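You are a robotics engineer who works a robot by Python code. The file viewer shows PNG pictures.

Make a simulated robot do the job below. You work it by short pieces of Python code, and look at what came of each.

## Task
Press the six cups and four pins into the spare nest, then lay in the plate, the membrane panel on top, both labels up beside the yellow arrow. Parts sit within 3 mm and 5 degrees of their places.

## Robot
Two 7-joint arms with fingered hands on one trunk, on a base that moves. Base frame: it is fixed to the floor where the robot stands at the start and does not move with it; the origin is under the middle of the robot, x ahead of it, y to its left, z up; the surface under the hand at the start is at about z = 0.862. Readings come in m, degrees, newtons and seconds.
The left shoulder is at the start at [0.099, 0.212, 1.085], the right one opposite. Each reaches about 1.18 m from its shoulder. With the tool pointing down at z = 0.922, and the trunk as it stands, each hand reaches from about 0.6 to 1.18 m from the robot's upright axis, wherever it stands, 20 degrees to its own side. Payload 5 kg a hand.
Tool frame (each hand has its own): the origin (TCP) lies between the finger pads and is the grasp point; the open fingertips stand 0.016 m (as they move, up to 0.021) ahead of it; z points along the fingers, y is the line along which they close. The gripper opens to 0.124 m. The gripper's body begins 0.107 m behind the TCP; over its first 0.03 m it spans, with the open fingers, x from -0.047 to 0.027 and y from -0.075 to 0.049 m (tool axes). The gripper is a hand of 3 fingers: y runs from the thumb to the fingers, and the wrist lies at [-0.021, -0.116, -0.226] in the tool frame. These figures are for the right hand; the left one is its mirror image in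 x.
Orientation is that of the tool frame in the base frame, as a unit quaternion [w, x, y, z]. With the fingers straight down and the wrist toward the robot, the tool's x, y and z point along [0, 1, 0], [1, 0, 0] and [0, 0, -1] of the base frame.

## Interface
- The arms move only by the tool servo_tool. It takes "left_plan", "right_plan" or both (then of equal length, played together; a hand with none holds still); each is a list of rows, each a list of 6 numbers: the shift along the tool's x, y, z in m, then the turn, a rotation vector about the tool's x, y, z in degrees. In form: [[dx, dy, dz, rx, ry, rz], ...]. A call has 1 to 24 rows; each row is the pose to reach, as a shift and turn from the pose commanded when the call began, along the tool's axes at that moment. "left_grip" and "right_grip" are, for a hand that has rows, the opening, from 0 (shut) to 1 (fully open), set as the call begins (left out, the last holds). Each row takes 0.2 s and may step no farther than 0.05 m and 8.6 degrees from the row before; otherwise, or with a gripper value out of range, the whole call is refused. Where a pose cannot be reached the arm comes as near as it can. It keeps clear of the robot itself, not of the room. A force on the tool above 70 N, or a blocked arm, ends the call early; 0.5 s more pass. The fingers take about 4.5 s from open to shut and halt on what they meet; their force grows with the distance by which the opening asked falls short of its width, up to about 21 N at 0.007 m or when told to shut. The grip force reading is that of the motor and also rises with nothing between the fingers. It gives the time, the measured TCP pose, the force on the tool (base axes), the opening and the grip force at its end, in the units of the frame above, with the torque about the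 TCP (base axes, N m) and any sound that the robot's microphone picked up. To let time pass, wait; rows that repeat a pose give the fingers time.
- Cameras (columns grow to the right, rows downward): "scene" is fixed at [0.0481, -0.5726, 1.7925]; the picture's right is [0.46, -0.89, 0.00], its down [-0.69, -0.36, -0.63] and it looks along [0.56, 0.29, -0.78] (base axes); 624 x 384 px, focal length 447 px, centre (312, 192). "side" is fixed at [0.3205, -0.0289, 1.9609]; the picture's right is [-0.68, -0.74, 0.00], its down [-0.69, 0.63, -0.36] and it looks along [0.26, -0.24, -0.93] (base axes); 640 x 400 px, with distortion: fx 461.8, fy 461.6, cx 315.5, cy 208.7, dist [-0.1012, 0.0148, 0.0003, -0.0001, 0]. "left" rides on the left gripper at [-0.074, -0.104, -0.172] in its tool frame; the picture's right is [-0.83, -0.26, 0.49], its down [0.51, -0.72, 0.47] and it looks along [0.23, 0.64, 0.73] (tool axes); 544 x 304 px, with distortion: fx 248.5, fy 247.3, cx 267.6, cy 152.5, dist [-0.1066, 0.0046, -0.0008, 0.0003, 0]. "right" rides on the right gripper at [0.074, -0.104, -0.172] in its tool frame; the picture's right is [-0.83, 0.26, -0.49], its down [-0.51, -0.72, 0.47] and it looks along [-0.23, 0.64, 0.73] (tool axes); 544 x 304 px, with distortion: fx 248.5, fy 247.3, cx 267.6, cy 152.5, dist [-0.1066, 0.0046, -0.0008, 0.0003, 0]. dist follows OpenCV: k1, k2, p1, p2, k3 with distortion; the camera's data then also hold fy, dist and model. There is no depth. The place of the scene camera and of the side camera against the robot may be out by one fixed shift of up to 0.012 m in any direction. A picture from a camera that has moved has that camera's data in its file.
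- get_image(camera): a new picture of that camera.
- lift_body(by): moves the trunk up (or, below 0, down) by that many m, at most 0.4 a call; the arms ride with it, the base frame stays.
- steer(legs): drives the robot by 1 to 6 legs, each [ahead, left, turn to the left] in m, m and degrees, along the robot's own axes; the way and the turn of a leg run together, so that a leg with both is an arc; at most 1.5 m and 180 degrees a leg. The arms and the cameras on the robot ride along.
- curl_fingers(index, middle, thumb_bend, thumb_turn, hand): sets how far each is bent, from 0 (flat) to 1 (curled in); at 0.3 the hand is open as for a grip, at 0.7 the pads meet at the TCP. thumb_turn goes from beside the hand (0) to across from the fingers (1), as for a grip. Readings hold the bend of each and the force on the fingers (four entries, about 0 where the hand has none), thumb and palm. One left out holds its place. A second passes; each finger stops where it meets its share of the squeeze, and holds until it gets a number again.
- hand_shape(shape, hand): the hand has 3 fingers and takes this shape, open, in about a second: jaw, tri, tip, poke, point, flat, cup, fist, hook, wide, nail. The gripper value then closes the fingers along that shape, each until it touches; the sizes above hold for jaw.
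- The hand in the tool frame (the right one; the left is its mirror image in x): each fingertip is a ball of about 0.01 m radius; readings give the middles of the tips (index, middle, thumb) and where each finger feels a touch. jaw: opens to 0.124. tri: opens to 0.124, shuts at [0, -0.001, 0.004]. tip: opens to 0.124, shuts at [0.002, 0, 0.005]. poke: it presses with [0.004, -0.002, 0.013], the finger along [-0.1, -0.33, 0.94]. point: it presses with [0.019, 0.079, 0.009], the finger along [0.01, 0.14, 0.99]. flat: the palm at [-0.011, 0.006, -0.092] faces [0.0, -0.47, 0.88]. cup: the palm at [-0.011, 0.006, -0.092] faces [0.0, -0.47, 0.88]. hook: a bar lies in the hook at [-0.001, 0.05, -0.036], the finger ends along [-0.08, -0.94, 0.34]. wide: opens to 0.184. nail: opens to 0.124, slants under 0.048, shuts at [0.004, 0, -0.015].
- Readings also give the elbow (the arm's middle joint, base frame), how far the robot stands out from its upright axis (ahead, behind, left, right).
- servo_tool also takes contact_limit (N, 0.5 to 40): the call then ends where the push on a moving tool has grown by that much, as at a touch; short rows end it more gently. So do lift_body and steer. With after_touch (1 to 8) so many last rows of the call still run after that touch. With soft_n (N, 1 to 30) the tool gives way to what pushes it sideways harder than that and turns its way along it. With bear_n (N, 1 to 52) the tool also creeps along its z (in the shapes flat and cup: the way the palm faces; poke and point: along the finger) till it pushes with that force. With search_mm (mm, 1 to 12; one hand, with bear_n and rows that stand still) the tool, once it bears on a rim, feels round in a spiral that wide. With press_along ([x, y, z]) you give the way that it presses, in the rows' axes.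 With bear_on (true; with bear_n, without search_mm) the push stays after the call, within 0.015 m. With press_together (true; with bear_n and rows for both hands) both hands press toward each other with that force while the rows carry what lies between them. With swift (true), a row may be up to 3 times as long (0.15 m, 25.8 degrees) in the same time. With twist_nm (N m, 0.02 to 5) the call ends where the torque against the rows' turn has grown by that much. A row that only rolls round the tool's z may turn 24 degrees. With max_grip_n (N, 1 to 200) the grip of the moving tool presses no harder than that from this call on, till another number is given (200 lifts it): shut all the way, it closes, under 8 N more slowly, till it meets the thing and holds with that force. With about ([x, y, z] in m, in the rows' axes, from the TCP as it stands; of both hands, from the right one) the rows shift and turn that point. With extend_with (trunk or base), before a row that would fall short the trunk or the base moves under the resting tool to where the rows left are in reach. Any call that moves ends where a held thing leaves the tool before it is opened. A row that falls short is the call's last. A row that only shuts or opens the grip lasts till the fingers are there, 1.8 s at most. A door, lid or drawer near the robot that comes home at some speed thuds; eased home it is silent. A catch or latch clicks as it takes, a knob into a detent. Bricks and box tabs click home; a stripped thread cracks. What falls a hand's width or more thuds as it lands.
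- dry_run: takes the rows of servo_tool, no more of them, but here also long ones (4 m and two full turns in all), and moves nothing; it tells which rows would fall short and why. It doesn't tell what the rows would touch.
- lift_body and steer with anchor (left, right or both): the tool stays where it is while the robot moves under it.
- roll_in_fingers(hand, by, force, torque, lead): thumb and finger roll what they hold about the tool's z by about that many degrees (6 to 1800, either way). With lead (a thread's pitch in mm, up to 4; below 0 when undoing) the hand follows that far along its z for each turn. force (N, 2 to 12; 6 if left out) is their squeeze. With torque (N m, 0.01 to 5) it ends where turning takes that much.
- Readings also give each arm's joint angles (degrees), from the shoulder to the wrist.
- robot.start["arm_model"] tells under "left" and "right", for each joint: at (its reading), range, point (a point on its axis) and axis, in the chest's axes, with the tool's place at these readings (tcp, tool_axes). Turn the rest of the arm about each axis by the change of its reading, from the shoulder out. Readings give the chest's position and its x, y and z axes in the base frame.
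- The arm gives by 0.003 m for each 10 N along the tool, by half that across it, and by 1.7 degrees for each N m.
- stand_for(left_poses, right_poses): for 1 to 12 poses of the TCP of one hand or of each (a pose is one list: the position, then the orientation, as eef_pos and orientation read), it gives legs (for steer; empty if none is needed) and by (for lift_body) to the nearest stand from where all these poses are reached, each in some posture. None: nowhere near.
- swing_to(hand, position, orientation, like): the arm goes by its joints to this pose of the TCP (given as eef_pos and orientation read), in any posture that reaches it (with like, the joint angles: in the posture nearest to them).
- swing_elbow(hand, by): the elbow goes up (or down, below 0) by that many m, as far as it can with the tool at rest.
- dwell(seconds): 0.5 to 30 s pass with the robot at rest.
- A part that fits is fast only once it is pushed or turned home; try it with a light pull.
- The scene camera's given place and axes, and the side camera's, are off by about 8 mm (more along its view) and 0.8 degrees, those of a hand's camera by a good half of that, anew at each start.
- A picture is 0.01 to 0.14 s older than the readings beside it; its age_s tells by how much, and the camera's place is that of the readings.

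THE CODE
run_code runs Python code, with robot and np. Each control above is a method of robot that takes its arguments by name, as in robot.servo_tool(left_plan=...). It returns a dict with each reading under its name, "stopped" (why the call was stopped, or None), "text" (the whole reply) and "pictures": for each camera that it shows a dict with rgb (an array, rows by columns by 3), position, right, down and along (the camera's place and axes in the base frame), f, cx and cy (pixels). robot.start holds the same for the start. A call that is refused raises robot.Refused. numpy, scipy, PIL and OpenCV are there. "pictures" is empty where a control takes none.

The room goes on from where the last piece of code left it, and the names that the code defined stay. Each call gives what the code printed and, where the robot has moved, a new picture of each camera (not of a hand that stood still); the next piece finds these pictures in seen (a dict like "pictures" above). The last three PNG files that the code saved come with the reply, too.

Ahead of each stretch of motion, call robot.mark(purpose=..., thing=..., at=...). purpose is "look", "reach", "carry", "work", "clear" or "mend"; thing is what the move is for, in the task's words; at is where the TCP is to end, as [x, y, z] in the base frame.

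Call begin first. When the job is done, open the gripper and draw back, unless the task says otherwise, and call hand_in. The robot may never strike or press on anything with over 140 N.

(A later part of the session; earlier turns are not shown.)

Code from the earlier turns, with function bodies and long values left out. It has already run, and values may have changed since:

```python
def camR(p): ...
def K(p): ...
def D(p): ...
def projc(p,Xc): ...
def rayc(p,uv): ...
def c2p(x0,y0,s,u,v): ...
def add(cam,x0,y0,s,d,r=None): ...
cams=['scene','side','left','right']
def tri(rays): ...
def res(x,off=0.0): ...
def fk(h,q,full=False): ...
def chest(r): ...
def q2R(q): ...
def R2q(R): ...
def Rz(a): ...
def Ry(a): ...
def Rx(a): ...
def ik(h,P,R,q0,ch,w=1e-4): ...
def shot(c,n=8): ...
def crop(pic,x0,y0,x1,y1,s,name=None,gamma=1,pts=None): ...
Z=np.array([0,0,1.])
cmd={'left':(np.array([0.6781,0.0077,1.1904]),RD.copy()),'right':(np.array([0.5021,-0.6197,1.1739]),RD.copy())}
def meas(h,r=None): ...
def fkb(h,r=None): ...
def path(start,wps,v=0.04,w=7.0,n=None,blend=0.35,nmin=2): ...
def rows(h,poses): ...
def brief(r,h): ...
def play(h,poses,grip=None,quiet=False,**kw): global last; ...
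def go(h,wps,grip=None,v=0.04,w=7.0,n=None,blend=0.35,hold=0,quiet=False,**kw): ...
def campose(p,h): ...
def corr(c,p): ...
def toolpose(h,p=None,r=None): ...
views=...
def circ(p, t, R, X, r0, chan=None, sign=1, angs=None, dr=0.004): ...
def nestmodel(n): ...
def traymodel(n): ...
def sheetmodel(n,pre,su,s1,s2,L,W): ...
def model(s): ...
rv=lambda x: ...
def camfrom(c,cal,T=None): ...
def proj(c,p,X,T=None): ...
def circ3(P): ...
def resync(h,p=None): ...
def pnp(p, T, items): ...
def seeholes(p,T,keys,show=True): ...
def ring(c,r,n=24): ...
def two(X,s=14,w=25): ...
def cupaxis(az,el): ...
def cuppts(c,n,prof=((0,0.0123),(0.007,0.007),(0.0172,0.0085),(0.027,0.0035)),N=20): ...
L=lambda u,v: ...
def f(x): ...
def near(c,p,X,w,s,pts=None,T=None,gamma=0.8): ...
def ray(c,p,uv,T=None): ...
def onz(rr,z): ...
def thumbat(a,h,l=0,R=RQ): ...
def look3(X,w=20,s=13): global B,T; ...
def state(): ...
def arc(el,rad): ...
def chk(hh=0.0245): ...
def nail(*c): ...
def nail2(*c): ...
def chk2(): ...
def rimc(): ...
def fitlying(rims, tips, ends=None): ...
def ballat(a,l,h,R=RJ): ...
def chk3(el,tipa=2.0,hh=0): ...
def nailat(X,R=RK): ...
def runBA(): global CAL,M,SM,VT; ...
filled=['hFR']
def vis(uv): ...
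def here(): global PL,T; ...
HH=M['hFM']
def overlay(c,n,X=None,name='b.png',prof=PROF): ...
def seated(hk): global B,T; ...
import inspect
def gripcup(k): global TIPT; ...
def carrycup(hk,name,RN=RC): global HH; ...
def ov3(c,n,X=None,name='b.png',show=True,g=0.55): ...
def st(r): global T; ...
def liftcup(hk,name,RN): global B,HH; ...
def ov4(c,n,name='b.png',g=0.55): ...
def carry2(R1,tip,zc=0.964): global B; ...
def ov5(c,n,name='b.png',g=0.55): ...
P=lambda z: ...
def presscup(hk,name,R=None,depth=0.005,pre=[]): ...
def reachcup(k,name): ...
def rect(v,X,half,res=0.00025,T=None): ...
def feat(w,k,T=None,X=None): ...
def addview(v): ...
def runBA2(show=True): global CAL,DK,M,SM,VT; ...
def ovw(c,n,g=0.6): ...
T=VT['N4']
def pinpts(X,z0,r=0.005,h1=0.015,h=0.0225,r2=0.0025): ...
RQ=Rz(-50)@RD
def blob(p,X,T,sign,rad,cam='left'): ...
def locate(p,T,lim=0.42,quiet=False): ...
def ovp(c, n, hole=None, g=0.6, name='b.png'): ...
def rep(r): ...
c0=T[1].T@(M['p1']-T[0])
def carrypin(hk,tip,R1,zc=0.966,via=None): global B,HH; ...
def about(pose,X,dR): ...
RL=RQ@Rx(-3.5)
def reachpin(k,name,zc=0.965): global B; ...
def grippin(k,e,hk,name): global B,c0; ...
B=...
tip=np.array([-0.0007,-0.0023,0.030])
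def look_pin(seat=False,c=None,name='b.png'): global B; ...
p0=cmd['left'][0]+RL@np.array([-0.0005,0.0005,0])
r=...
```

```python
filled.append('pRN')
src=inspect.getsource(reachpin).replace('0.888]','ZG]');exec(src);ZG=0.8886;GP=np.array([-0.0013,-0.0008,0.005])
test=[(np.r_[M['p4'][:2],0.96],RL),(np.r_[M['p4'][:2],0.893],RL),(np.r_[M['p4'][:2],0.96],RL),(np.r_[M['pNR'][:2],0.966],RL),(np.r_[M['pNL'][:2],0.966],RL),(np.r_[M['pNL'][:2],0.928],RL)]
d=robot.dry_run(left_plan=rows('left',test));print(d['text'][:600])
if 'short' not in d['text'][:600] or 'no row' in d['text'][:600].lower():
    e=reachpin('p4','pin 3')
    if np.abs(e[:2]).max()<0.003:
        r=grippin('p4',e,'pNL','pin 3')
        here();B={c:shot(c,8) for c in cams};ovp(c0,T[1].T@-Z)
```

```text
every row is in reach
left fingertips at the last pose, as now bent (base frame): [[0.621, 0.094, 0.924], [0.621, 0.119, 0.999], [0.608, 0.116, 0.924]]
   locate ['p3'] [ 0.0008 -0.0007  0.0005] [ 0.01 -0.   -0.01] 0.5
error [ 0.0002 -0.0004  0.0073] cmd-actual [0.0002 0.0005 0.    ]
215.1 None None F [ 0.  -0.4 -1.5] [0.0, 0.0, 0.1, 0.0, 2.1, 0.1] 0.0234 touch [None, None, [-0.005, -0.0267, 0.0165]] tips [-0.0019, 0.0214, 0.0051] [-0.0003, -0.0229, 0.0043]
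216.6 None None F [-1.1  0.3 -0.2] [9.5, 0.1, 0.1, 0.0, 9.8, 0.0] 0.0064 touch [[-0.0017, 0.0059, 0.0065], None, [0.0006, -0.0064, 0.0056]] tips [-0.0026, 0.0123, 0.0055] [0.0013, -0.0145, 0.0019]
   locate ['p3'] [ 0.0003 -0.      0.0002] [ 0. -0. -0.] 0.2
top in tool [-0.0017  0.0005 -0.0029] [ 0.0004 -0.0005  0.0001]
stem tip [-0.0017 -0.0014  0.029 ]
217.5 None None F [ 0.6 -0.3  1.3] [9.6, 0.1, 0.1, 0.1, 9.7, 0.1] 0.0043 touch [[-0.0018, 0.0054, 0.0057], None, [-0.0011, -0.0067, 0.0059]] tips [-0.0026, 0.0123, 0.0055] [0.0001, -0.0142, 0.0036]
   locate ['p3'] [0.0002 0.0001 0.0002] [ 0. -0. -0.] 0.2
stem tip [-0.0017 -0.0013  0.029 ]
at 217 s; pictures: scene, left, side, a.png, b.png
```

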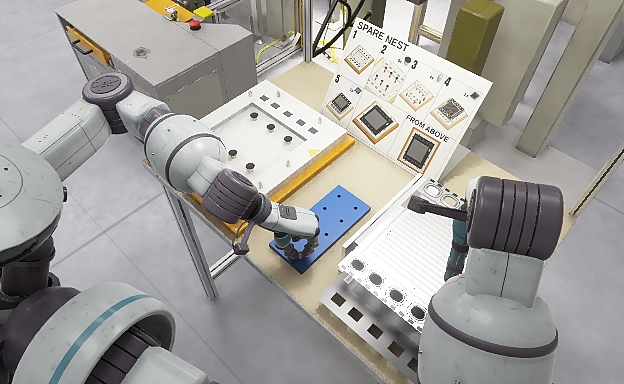

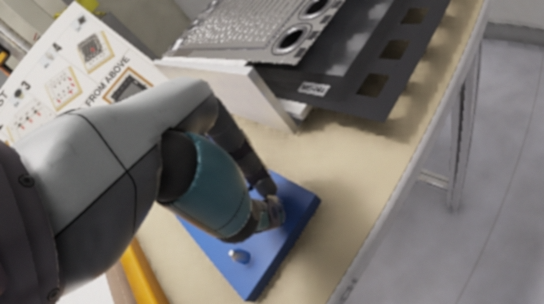

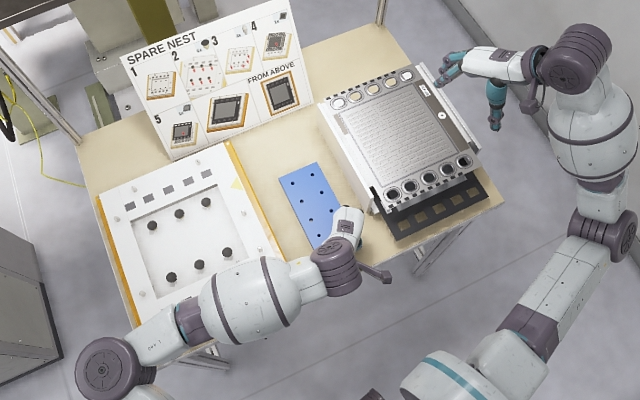

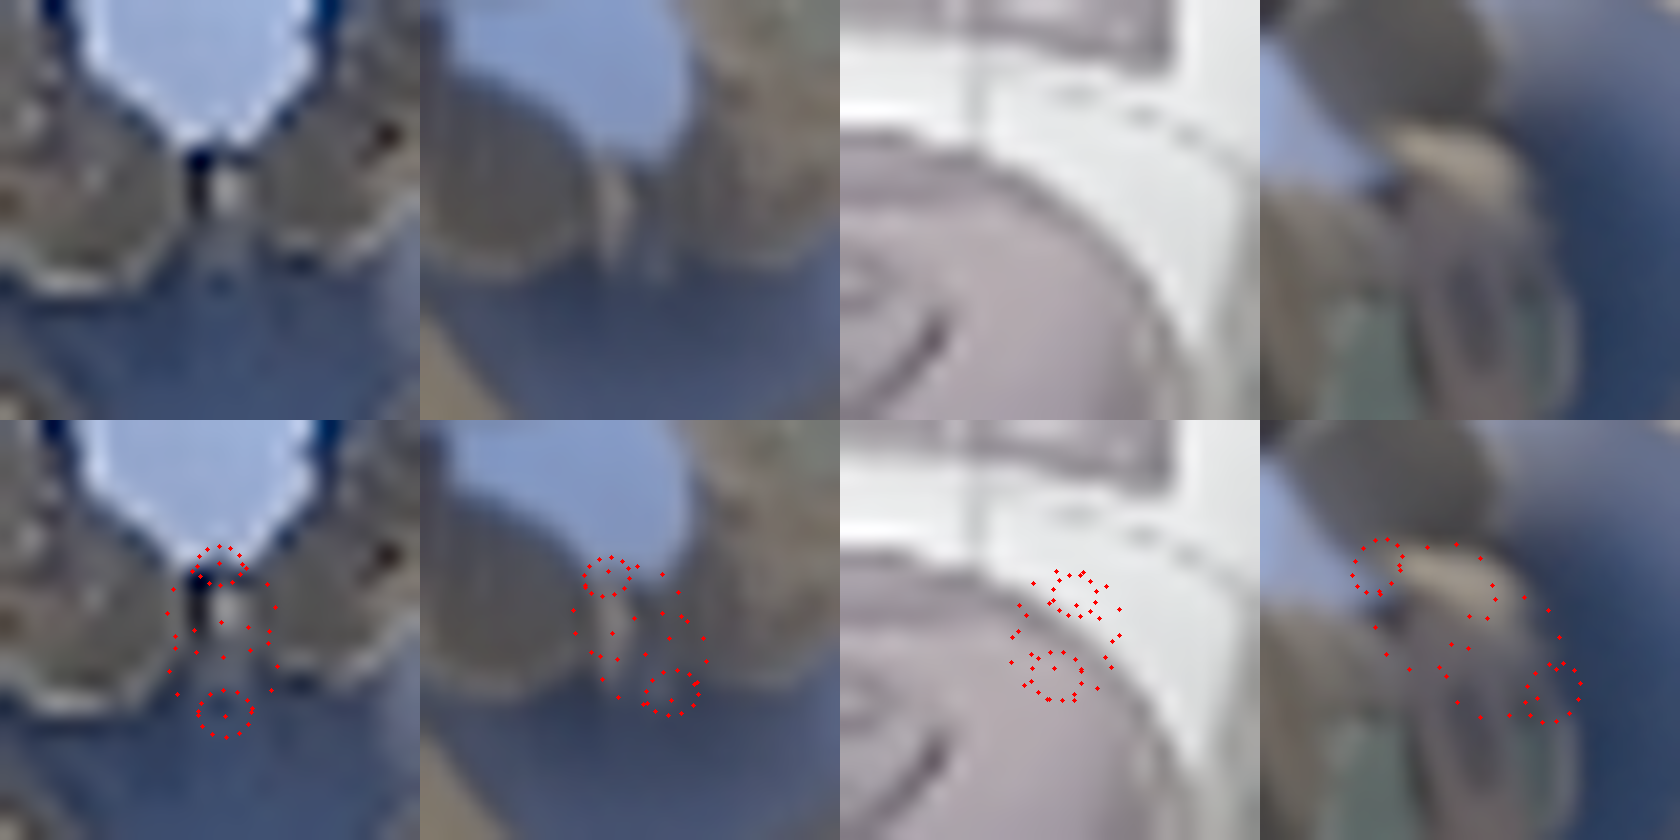

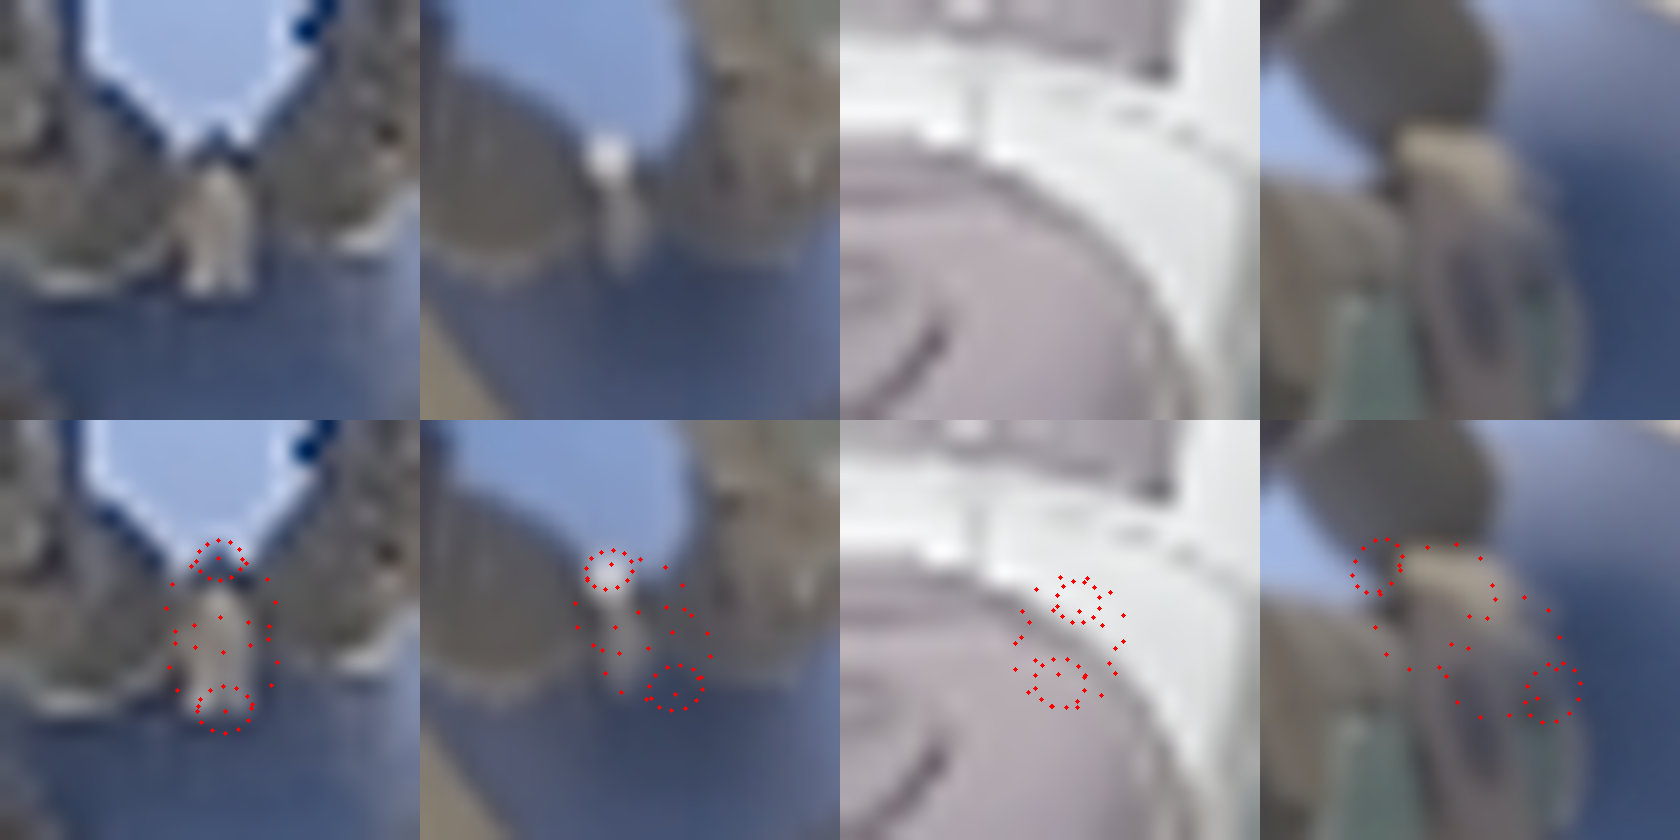

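```python
OFFP=np.array([0.0008,0.0003,0.0]);tip=np.array([-0.0012,-0.0019,0.029])
r=carrypin('pNL',tip,RL)
ovp([-0.0012,0.0,-0.0025],[0,-0.06,1],HH,g=1.0)
```

```text
221.8 None None F [ 0.6 -0.8 -0.8] [10.1, 0.0, 0.1, 0.0, 10.2, 0.1] 0.0044 touch [[-0.0033, 0.0065, 0.006], None, [-0.0011, -0.0062, 0.0051]] tips [-0.0026, 0.0123, 0.0055] [-0.0004, -0.0144, 0.0047]
   locate ['pNR', 'sN3', 'sN4', 'sN5'] [ 0.0002  0.0001 -0.0003] [ 0.   -0.01  0.03] 0.7
hole in tool [-0.0021 -0.0019  0.0324] cmd-actual [ 0.0003 -0.0004  0.0006]
stem tip [-0.0012 -0.0019  0.0294]
at 222 s; pictures: scene, left, side, b.png
```

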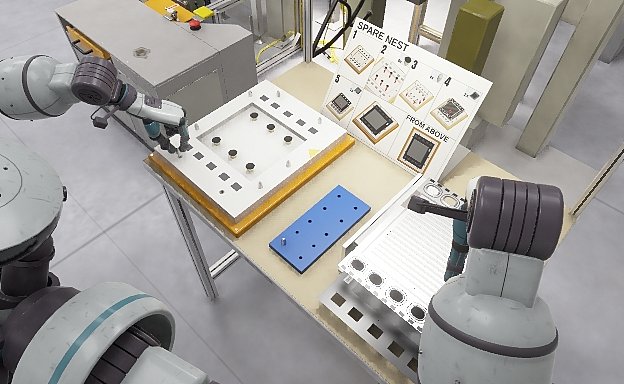

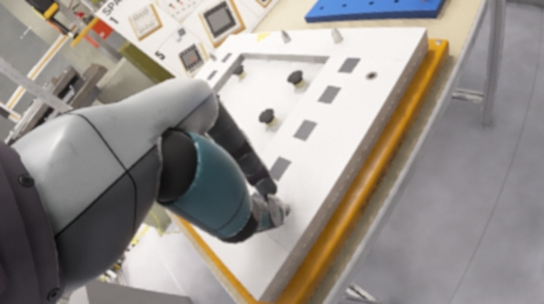

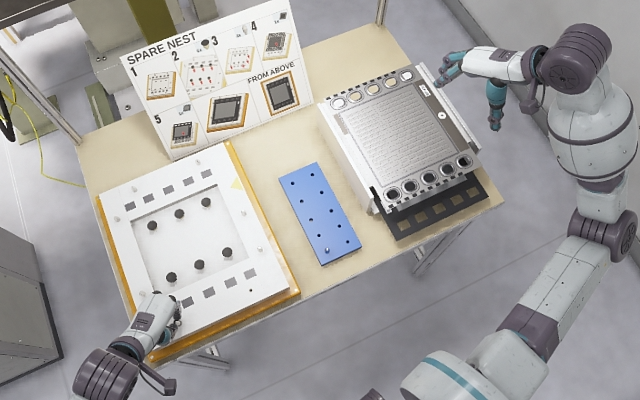

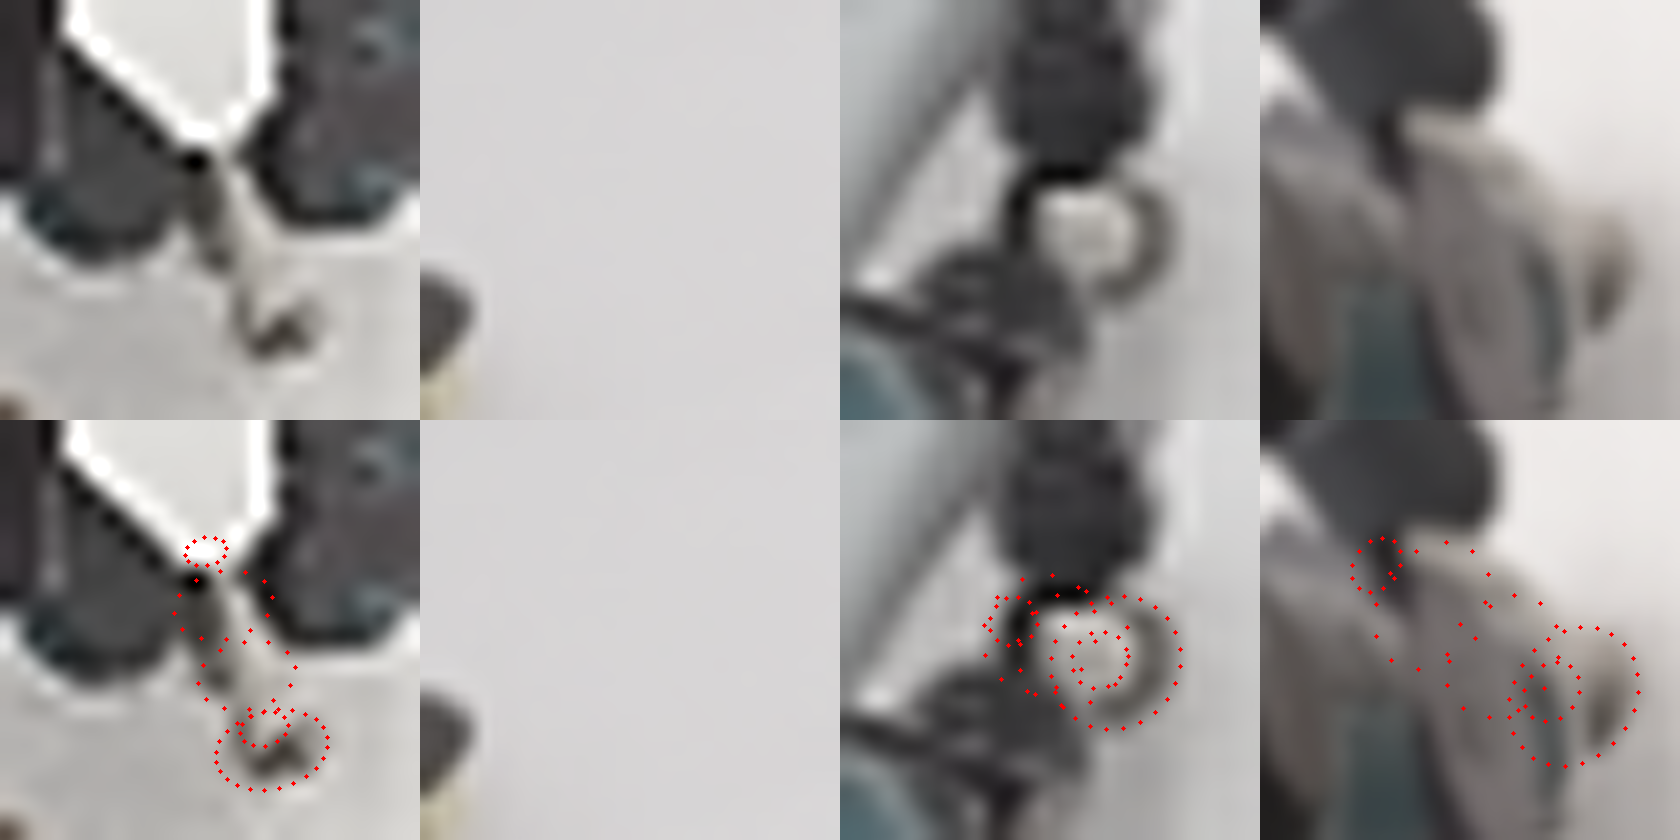

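```python
views['N6']={'cam':'left','p':B['left'],'T':toolpose('left',B['left'])};addview('N6')
def insertpin(dx,dy,name,z1,zend):
    p0=cmd['left'][0]+RL@np.array([dx,dy,0]);h0=(T[1].T@(HH-T[0]))[2];d1=h0-z1
    r=play('left',[(p0-[0,0,z],RL) for z in(0.001,0.003,d1-0.002,d1)],quiet=True);rep(r)
    look_pin(False,[-0.001,-0.0002,-0.002],'a.png')
    F=RL.T@np.array(r['left_force'])
    if (T[1].T@(HH-T[0]))[2]<z1+0.0021 and -F[2]<5.5:
        robot.mark(purpose='work',thing=name,at=[float(v) for v in HH+[0,0,0.018]])
        p0=cmd['left'][0]+RL@np.r_[F[:2]*0.0003,0];d2=z1-zend
        ps=[]
        for z,a in[(0.002,0),(0.005,0),(d2-0.004,0.5),(d2-0.0015,1),(d2,1)]:
            q=(p0-[0,0,z],RL);ps.append(about(q,q[0]+RL@GP,Rx(a)))
        r=play('left',ps,grip=0,max_grip_n=16,quiet=True);rep(r)
        look_pin(True)
    return r
r=insertpin(-0.0005,-0.0003,'pin 3',0.0245,0.012)
```

```text
N6 ['pNR', 'sN3', 'sN4', 'sN5', 'sF5']
222.9 None None F [ 0.7  1.8 -7.9] [12.4, 0.0, 0.0, 0.0, 12.3, 0.0] 0.0051 touch [[-0.0025, 0.0062, 0.0062], None, [-0.0017, -0.0053, 0.0041]] tips [-0.0029, 0.013, 0.0066] [-0.001, -0.0136, 0.0036]
   locate ['pNR', 'sN3', 'sN4', 'sN5'] [-0.0001  0.0001  0.    ] [-0.   -0.01 -0.05] 0.9
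hole in tool [-0.0011 -0.0023  0.0286] [ 0.      0.0006 -0.0036]
stem tip [-0.001  -0.0021  0.0299]
at 223 s; pictures: scene, left, side, a.png
```

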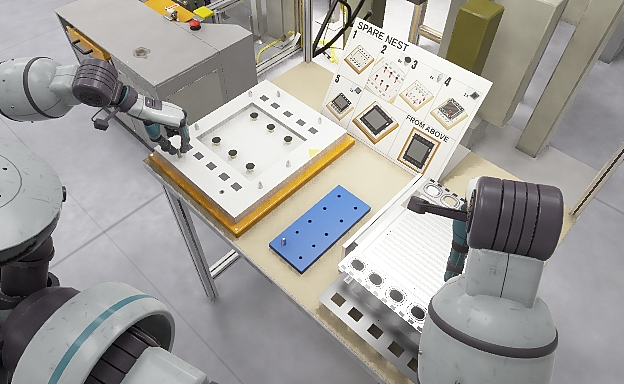

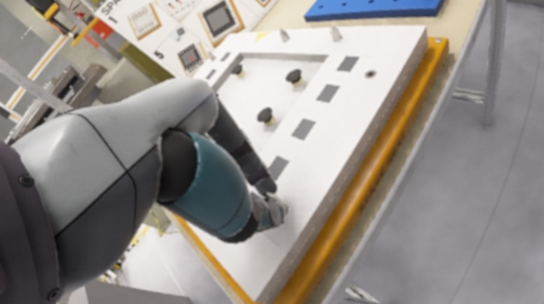

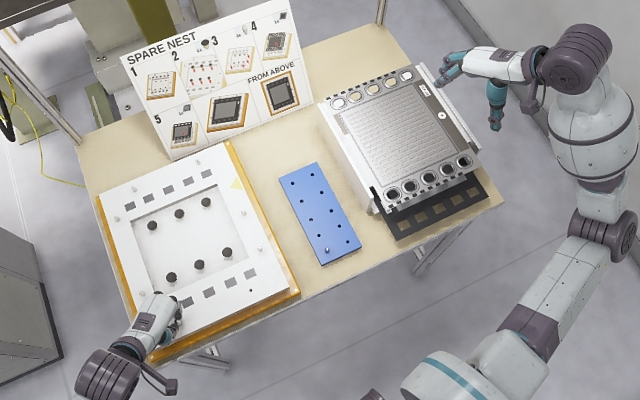

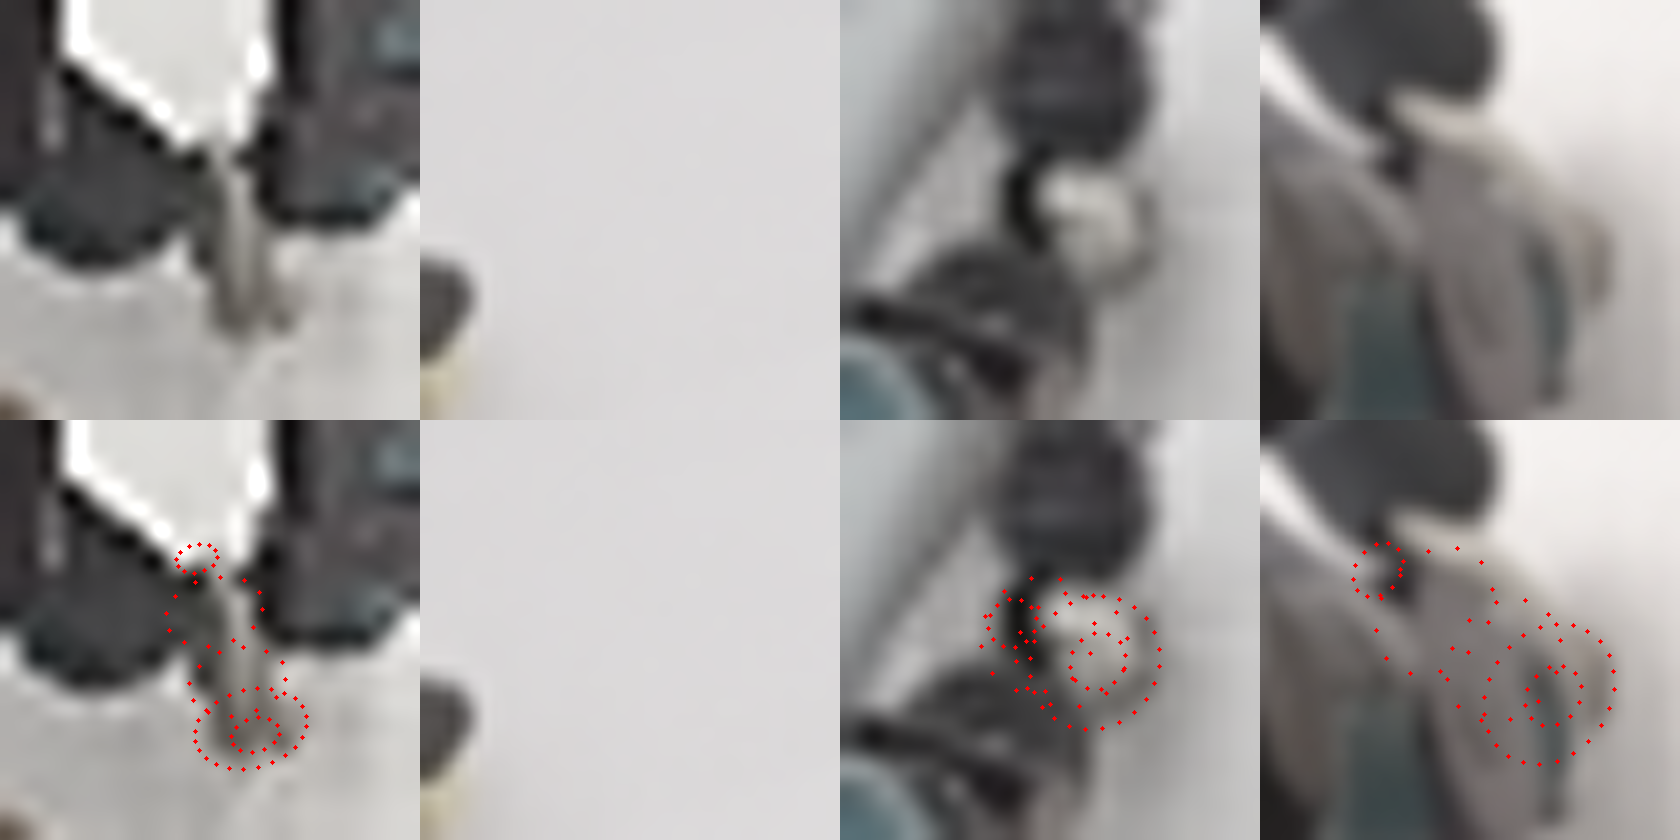

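```python
p0=cmd['left'][0];sh=RL@np.array([0.0012,-0.001,0])
r=play('left',[(p0+[0,0,0.0045],RL),(p0+sh*0.5+[0,0,0.0065],RL),(p0+sh+[0,0,0.006],RL)],quiet=True);rep(r)
look_pin(False,[-0.002,0.0004,-0.0022])
```

```text
224.0 None None F [-0.2  0.   0.9] [8.9, 0.0, 0.0, 0.0, 9.3, 0.0] 0.0046 touch [[-0.0034, 0.0051, 0.0071], None, [-0.0015, -0.0053, 0.0055]] tips [-0.0029, 0.013, 0.0066] [-0.0005, -0.0142, 0.0038]
   locate ['pNR', 'sN3', 'sN4', 'sN5'] [-0.0001 -0.0008 -0.0003] [ 0.03 -0.01 -0.01] 0.5
hole in tool [-0.0019 -0.0013  0.0307] [0.0004 0.0009 0.0003]
stem tip [-0.0021 -0.0015  0.0297]
at 224 s; pictures: scene, side, b.png
```

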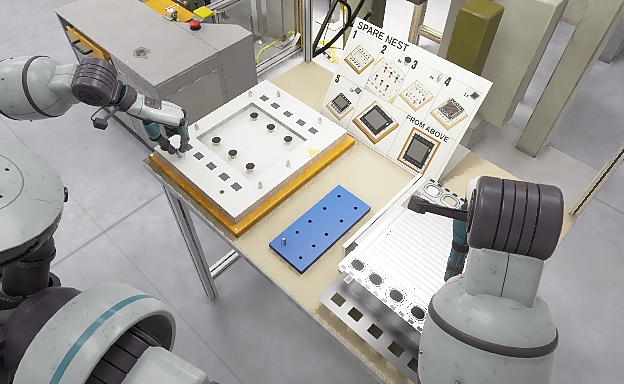

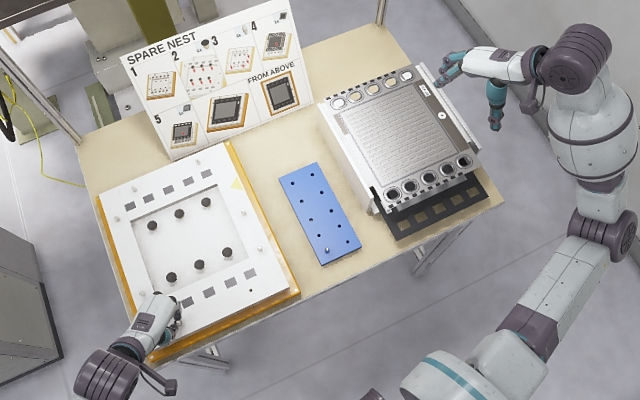

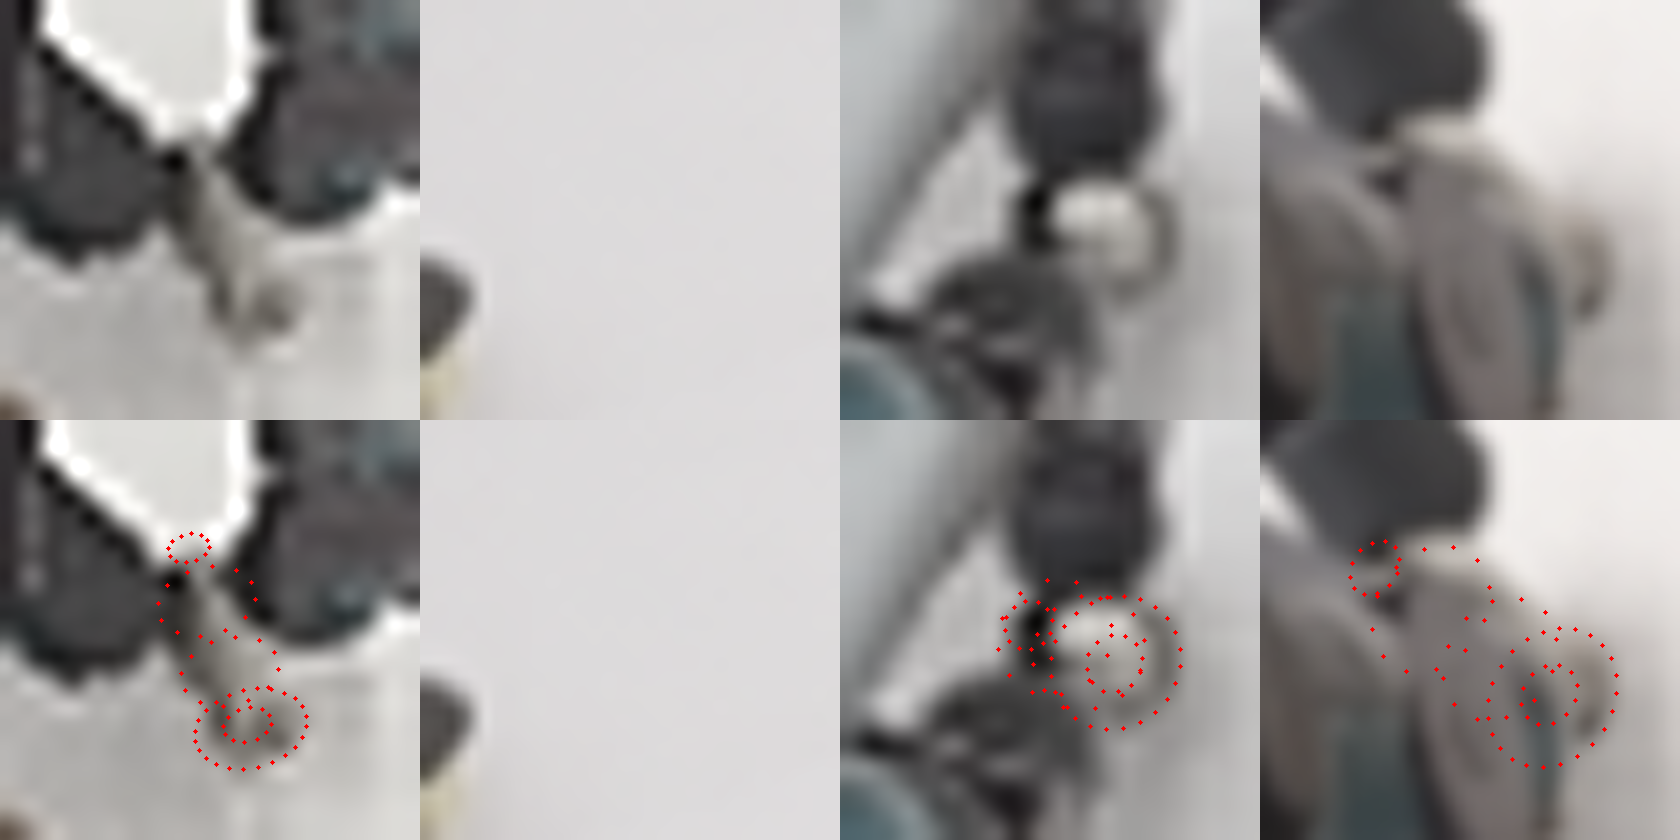

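```python
r=insertpin(0.0006,-0.0005,'pin 3',0.025,0.012)
```

```text
225.1 None None F [ 0.4  0.3 -8.1] [10.8, 0.1, 0.0, 0.0, 11.2, 0.1] 0.005 touch [[-0.0028, 0.0063, 0.0057], None, [-0.0019, -0.0059, 0.0051]] tips [-0.0029, 0.013, 0.0066] [-0.0005, -0.0142, 0.0038]
   locate ['pNR', 'sN3', 'sN4', 'sN5'] [-0.0005 -0.0003 -0.0004] [ 0.02 -0.01 -0.01] 0.3
hole in tool [-0.0026 -0.0002  0.0292] [ 0.0007  0.0003 -0.0039]
stem tip [-0.0011 -0.0021  0.0299]
at 225 s; pictures: scene, side, a.png
```

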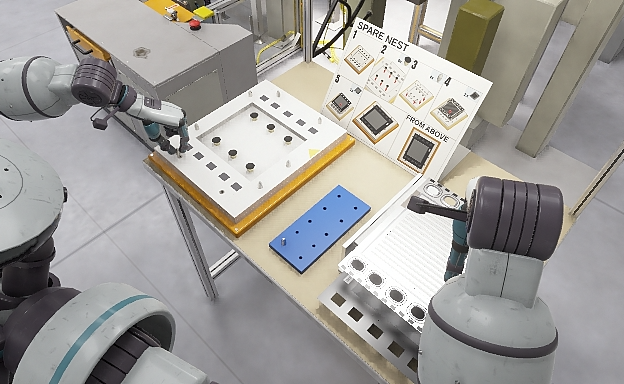

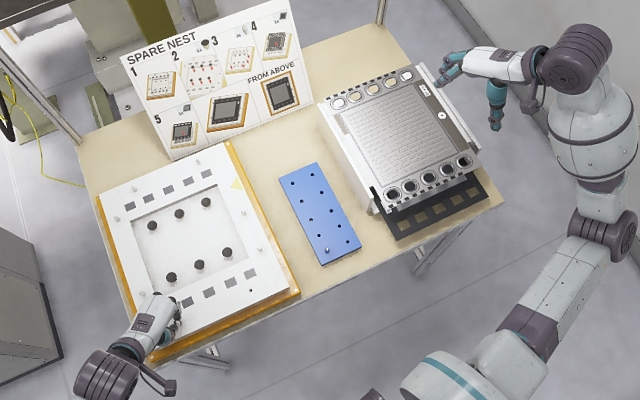

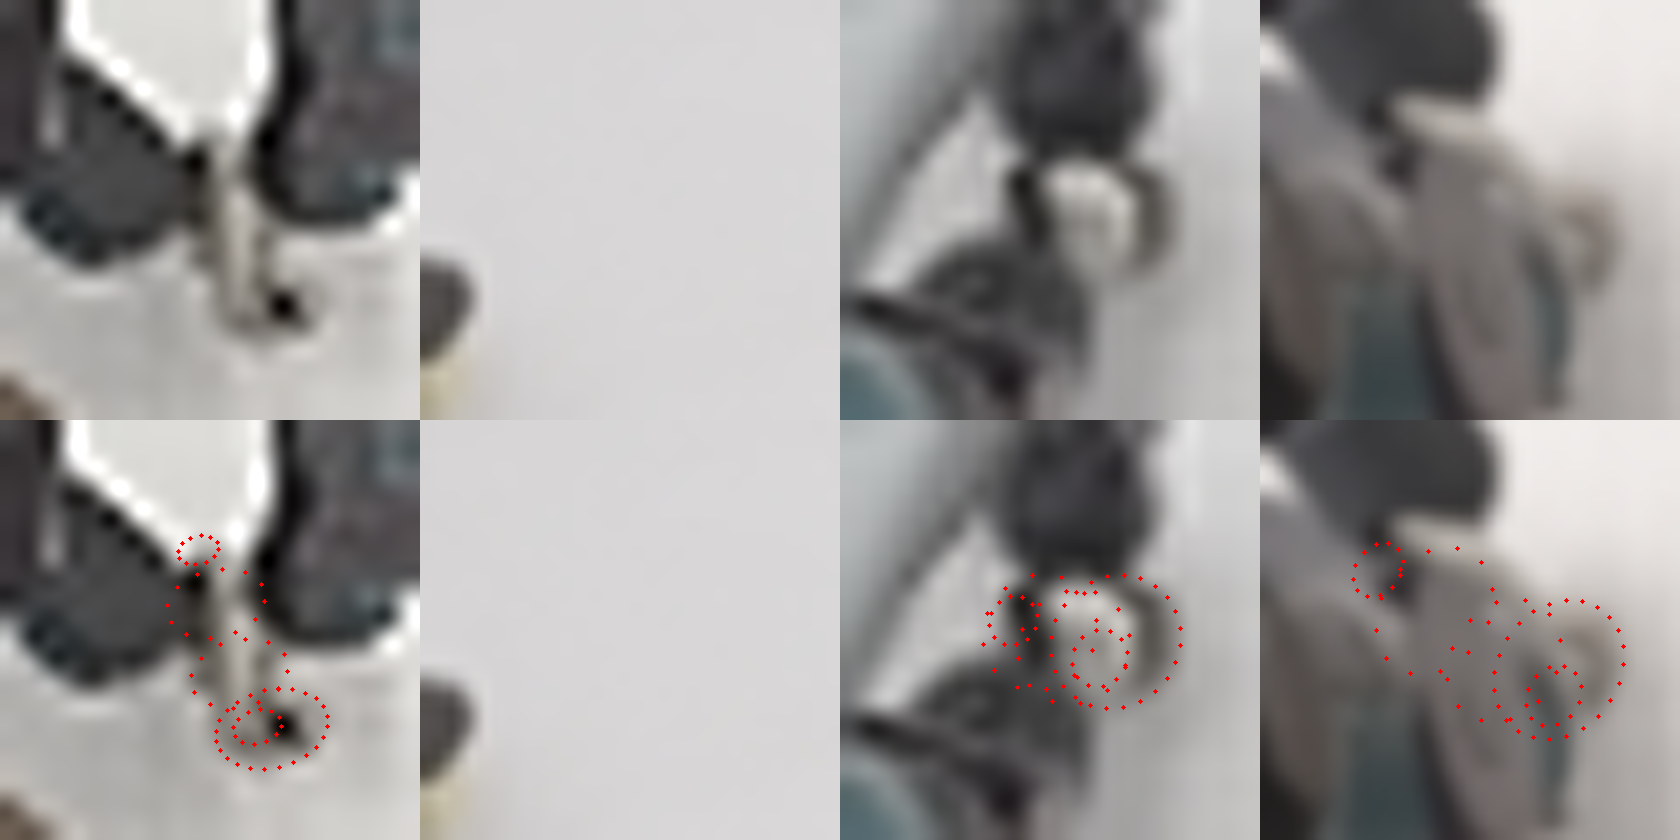

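```python
off=np.array([0.0005,0.0005,0.0003]);RL2=RQ@Rx(-6.5);tip=np.array([-0.0022,-0.0026,0.030])
P=lambda z:(HH+[0,0,z]+off-RL2@tip,RL2)
robot.mark(purpose='mend',thing='pin 3',at=[float(v) for v in P(-0.005)[0]])
p0=cmd['left'][0]
r=play('left',[(p0+[0,0,0.0055],RL),P(0.002),P(0.0012)],quiet=True);rep(r)
look_pin(False,[-0.002,0.001,-0.002])
```

```text
226.2 None None F [-0.2  0.2  0.1] [8.9, 0.0, 0.1, 0.1, 9.3, 0.0] 0.0049 touch [[-0.0034, 0.0065, 0.0071], None, [-0.0022, -0.0059, 0.0057]] tips [-0.0029, 0.013, 0.0066] [-0.0005, -0.0142, 0.0038]
   locate ['pNR', 'sN3', 'sN4', 'sN5'] [ 0.0004 -0.0001  0.0001] [ 0.   -0.01  0.02] 0.6
hole in tool [-0.0025 -0.0022  0.031 ] [0.0006 0.0001 0.0006]
stem tip [-0.0021 -0.0025  0.0298]
at 226 s; pictures: scene, side, b.png
```

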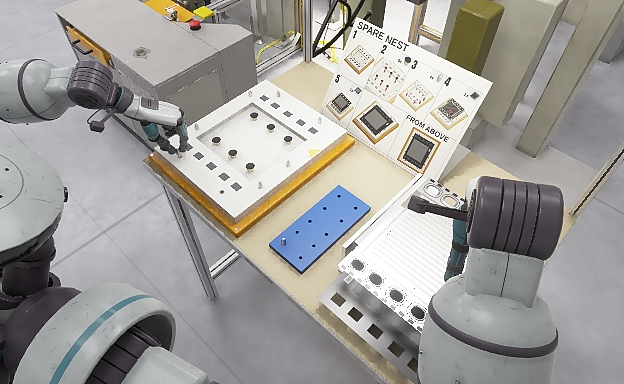

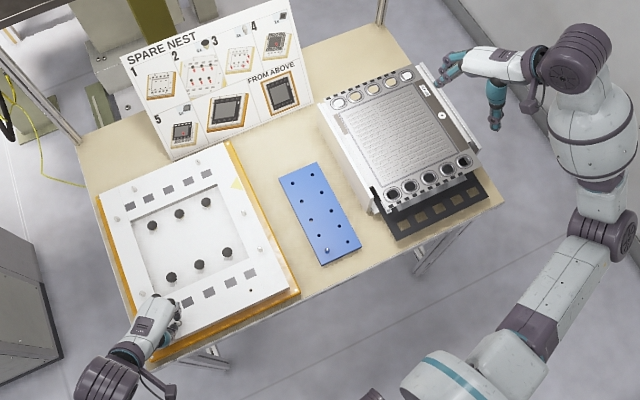

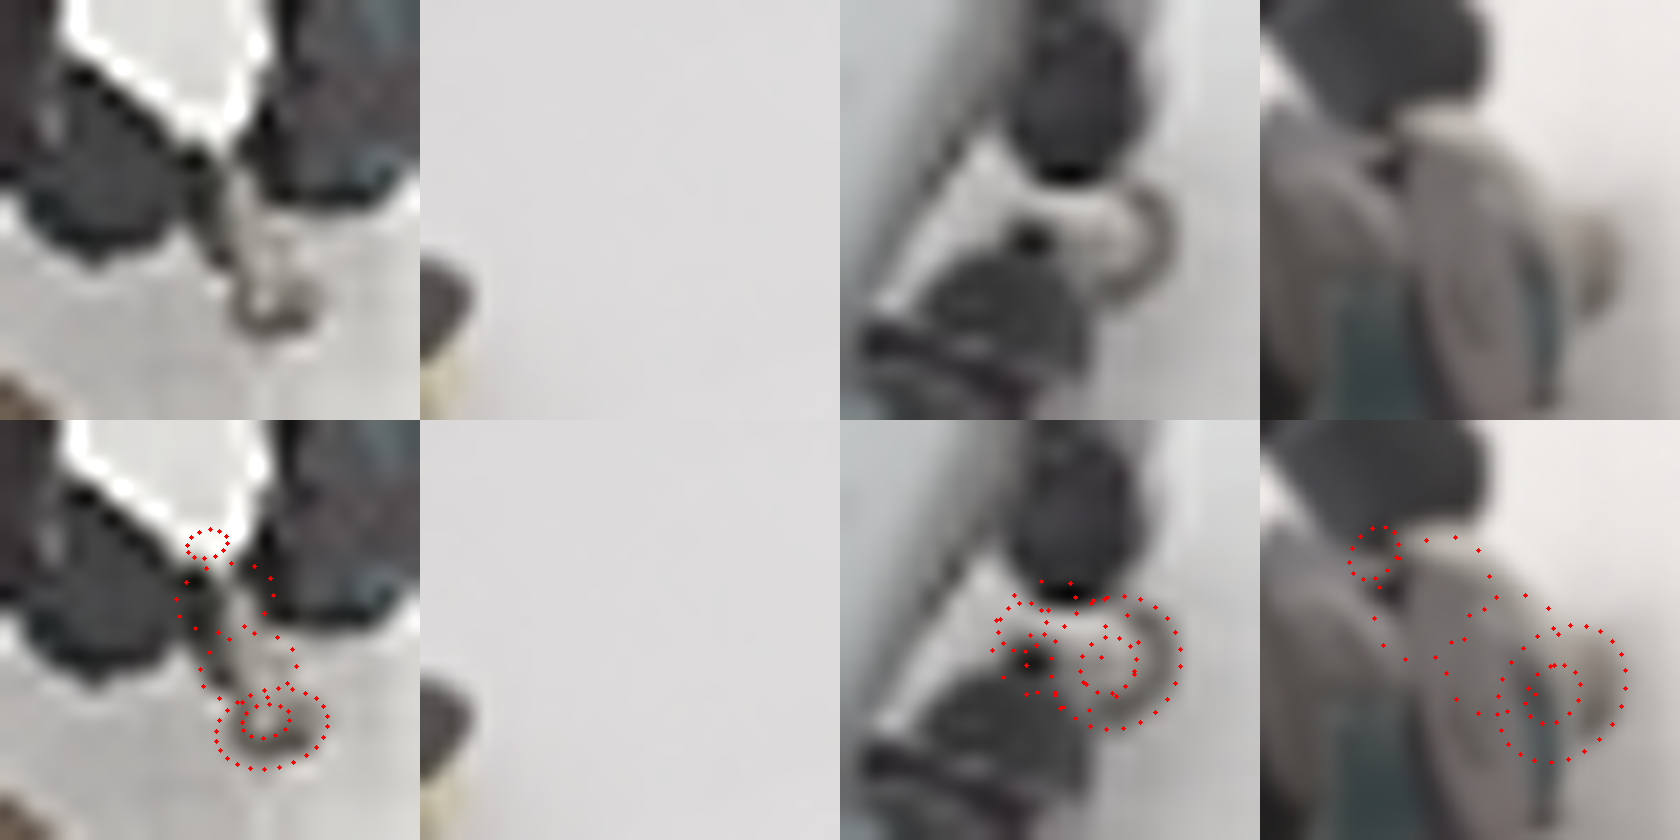

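```python
p0=cmd['left'][0]+RL2@np.array([-0.0003,0.0004,0])
r=play('left',[(p0-[0,0,z],RL2) for z in(0.001,0.003,0.0055)],quiet=True);rep(r)
look_pin(False,[-0.002,0.001,-0.002],'a.png')
F=Rz(-50).T@np.array(r['left_force'])
if (T[1].T@(HH-T[0]))[2]<0.0275 and r['left_force'][2]<5.5:
    robot.mark(purpose='work',thing='pin 3',at=[float(v) for v in HH+[0,0,0.018]])
    p0=cmd['left'][0]+np.r_[np.array(r['left_force'][:2])*0.0003,0];ps=[]
    for z,a in[(0.002,0),(0.005,1),(0.009,2.5),(0.012,3.5),(0.0135,3.5)]:
        q=(p0-[0,0,z],RL2);ps.append(about(q,q[0]+RL2@np.array([-0.002,0,0.006]),Rx(a)))
    r=play('left',ps,grip=0,max_grip_n=16,quiet=True);rep(r)
    look_pin(True)
```

```text
227.0 None None F [ 0.9 -1.1 -2. ] [10.5, 0.0, 0.0, 0.0, 11.0, 0.1] 0.0067 touch [[-0.0031, 0.0058, 0.0061], None, [-0.0009, -0.0057, 0.0046]] tips [-0.0039, 0.0114, 0.005] [-0.0006, -0.0141, 0.0035]
   locate ['pNR', 'sN3', 'sN4', 'sN5'] [-0.     -0.0006  0.0007] [-0.03 -0.   -0.01] 0.7
hole in tool [-0.0023 -0.0031  0.0267] [-0.0001  0.0007 -0.0007]
stem tip [-0.0021 -0.0025  0.0298]
228.3 None snap F [  0.5   1.6 -10.4] [17.5, 0.1, 0.1, 0.1, 17.9, 0.0] 0.0044 touch [[-0.0026, 0.0053, 0.0051], None, [-0.0008, -0.0059, 0.0051]] tips [-0.0033, 0.0132, 0.0066] [0.0001, -0.0128, 0.0034]
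   locate ['pNR', 'sN3', 'sN4', 'sN5'] [-0.0001 -0.0007  0.0006] [-0.03  0.01  0.01] 0.3
hole in tool [-0.0019 -0.0013  0.0174] [ 0.0003  0.0012 -0.0048]
stem tip [-0.0019 -0.0018  0.0272]
at 228 s; pictures: scene, left, side, a.png, b.png
```

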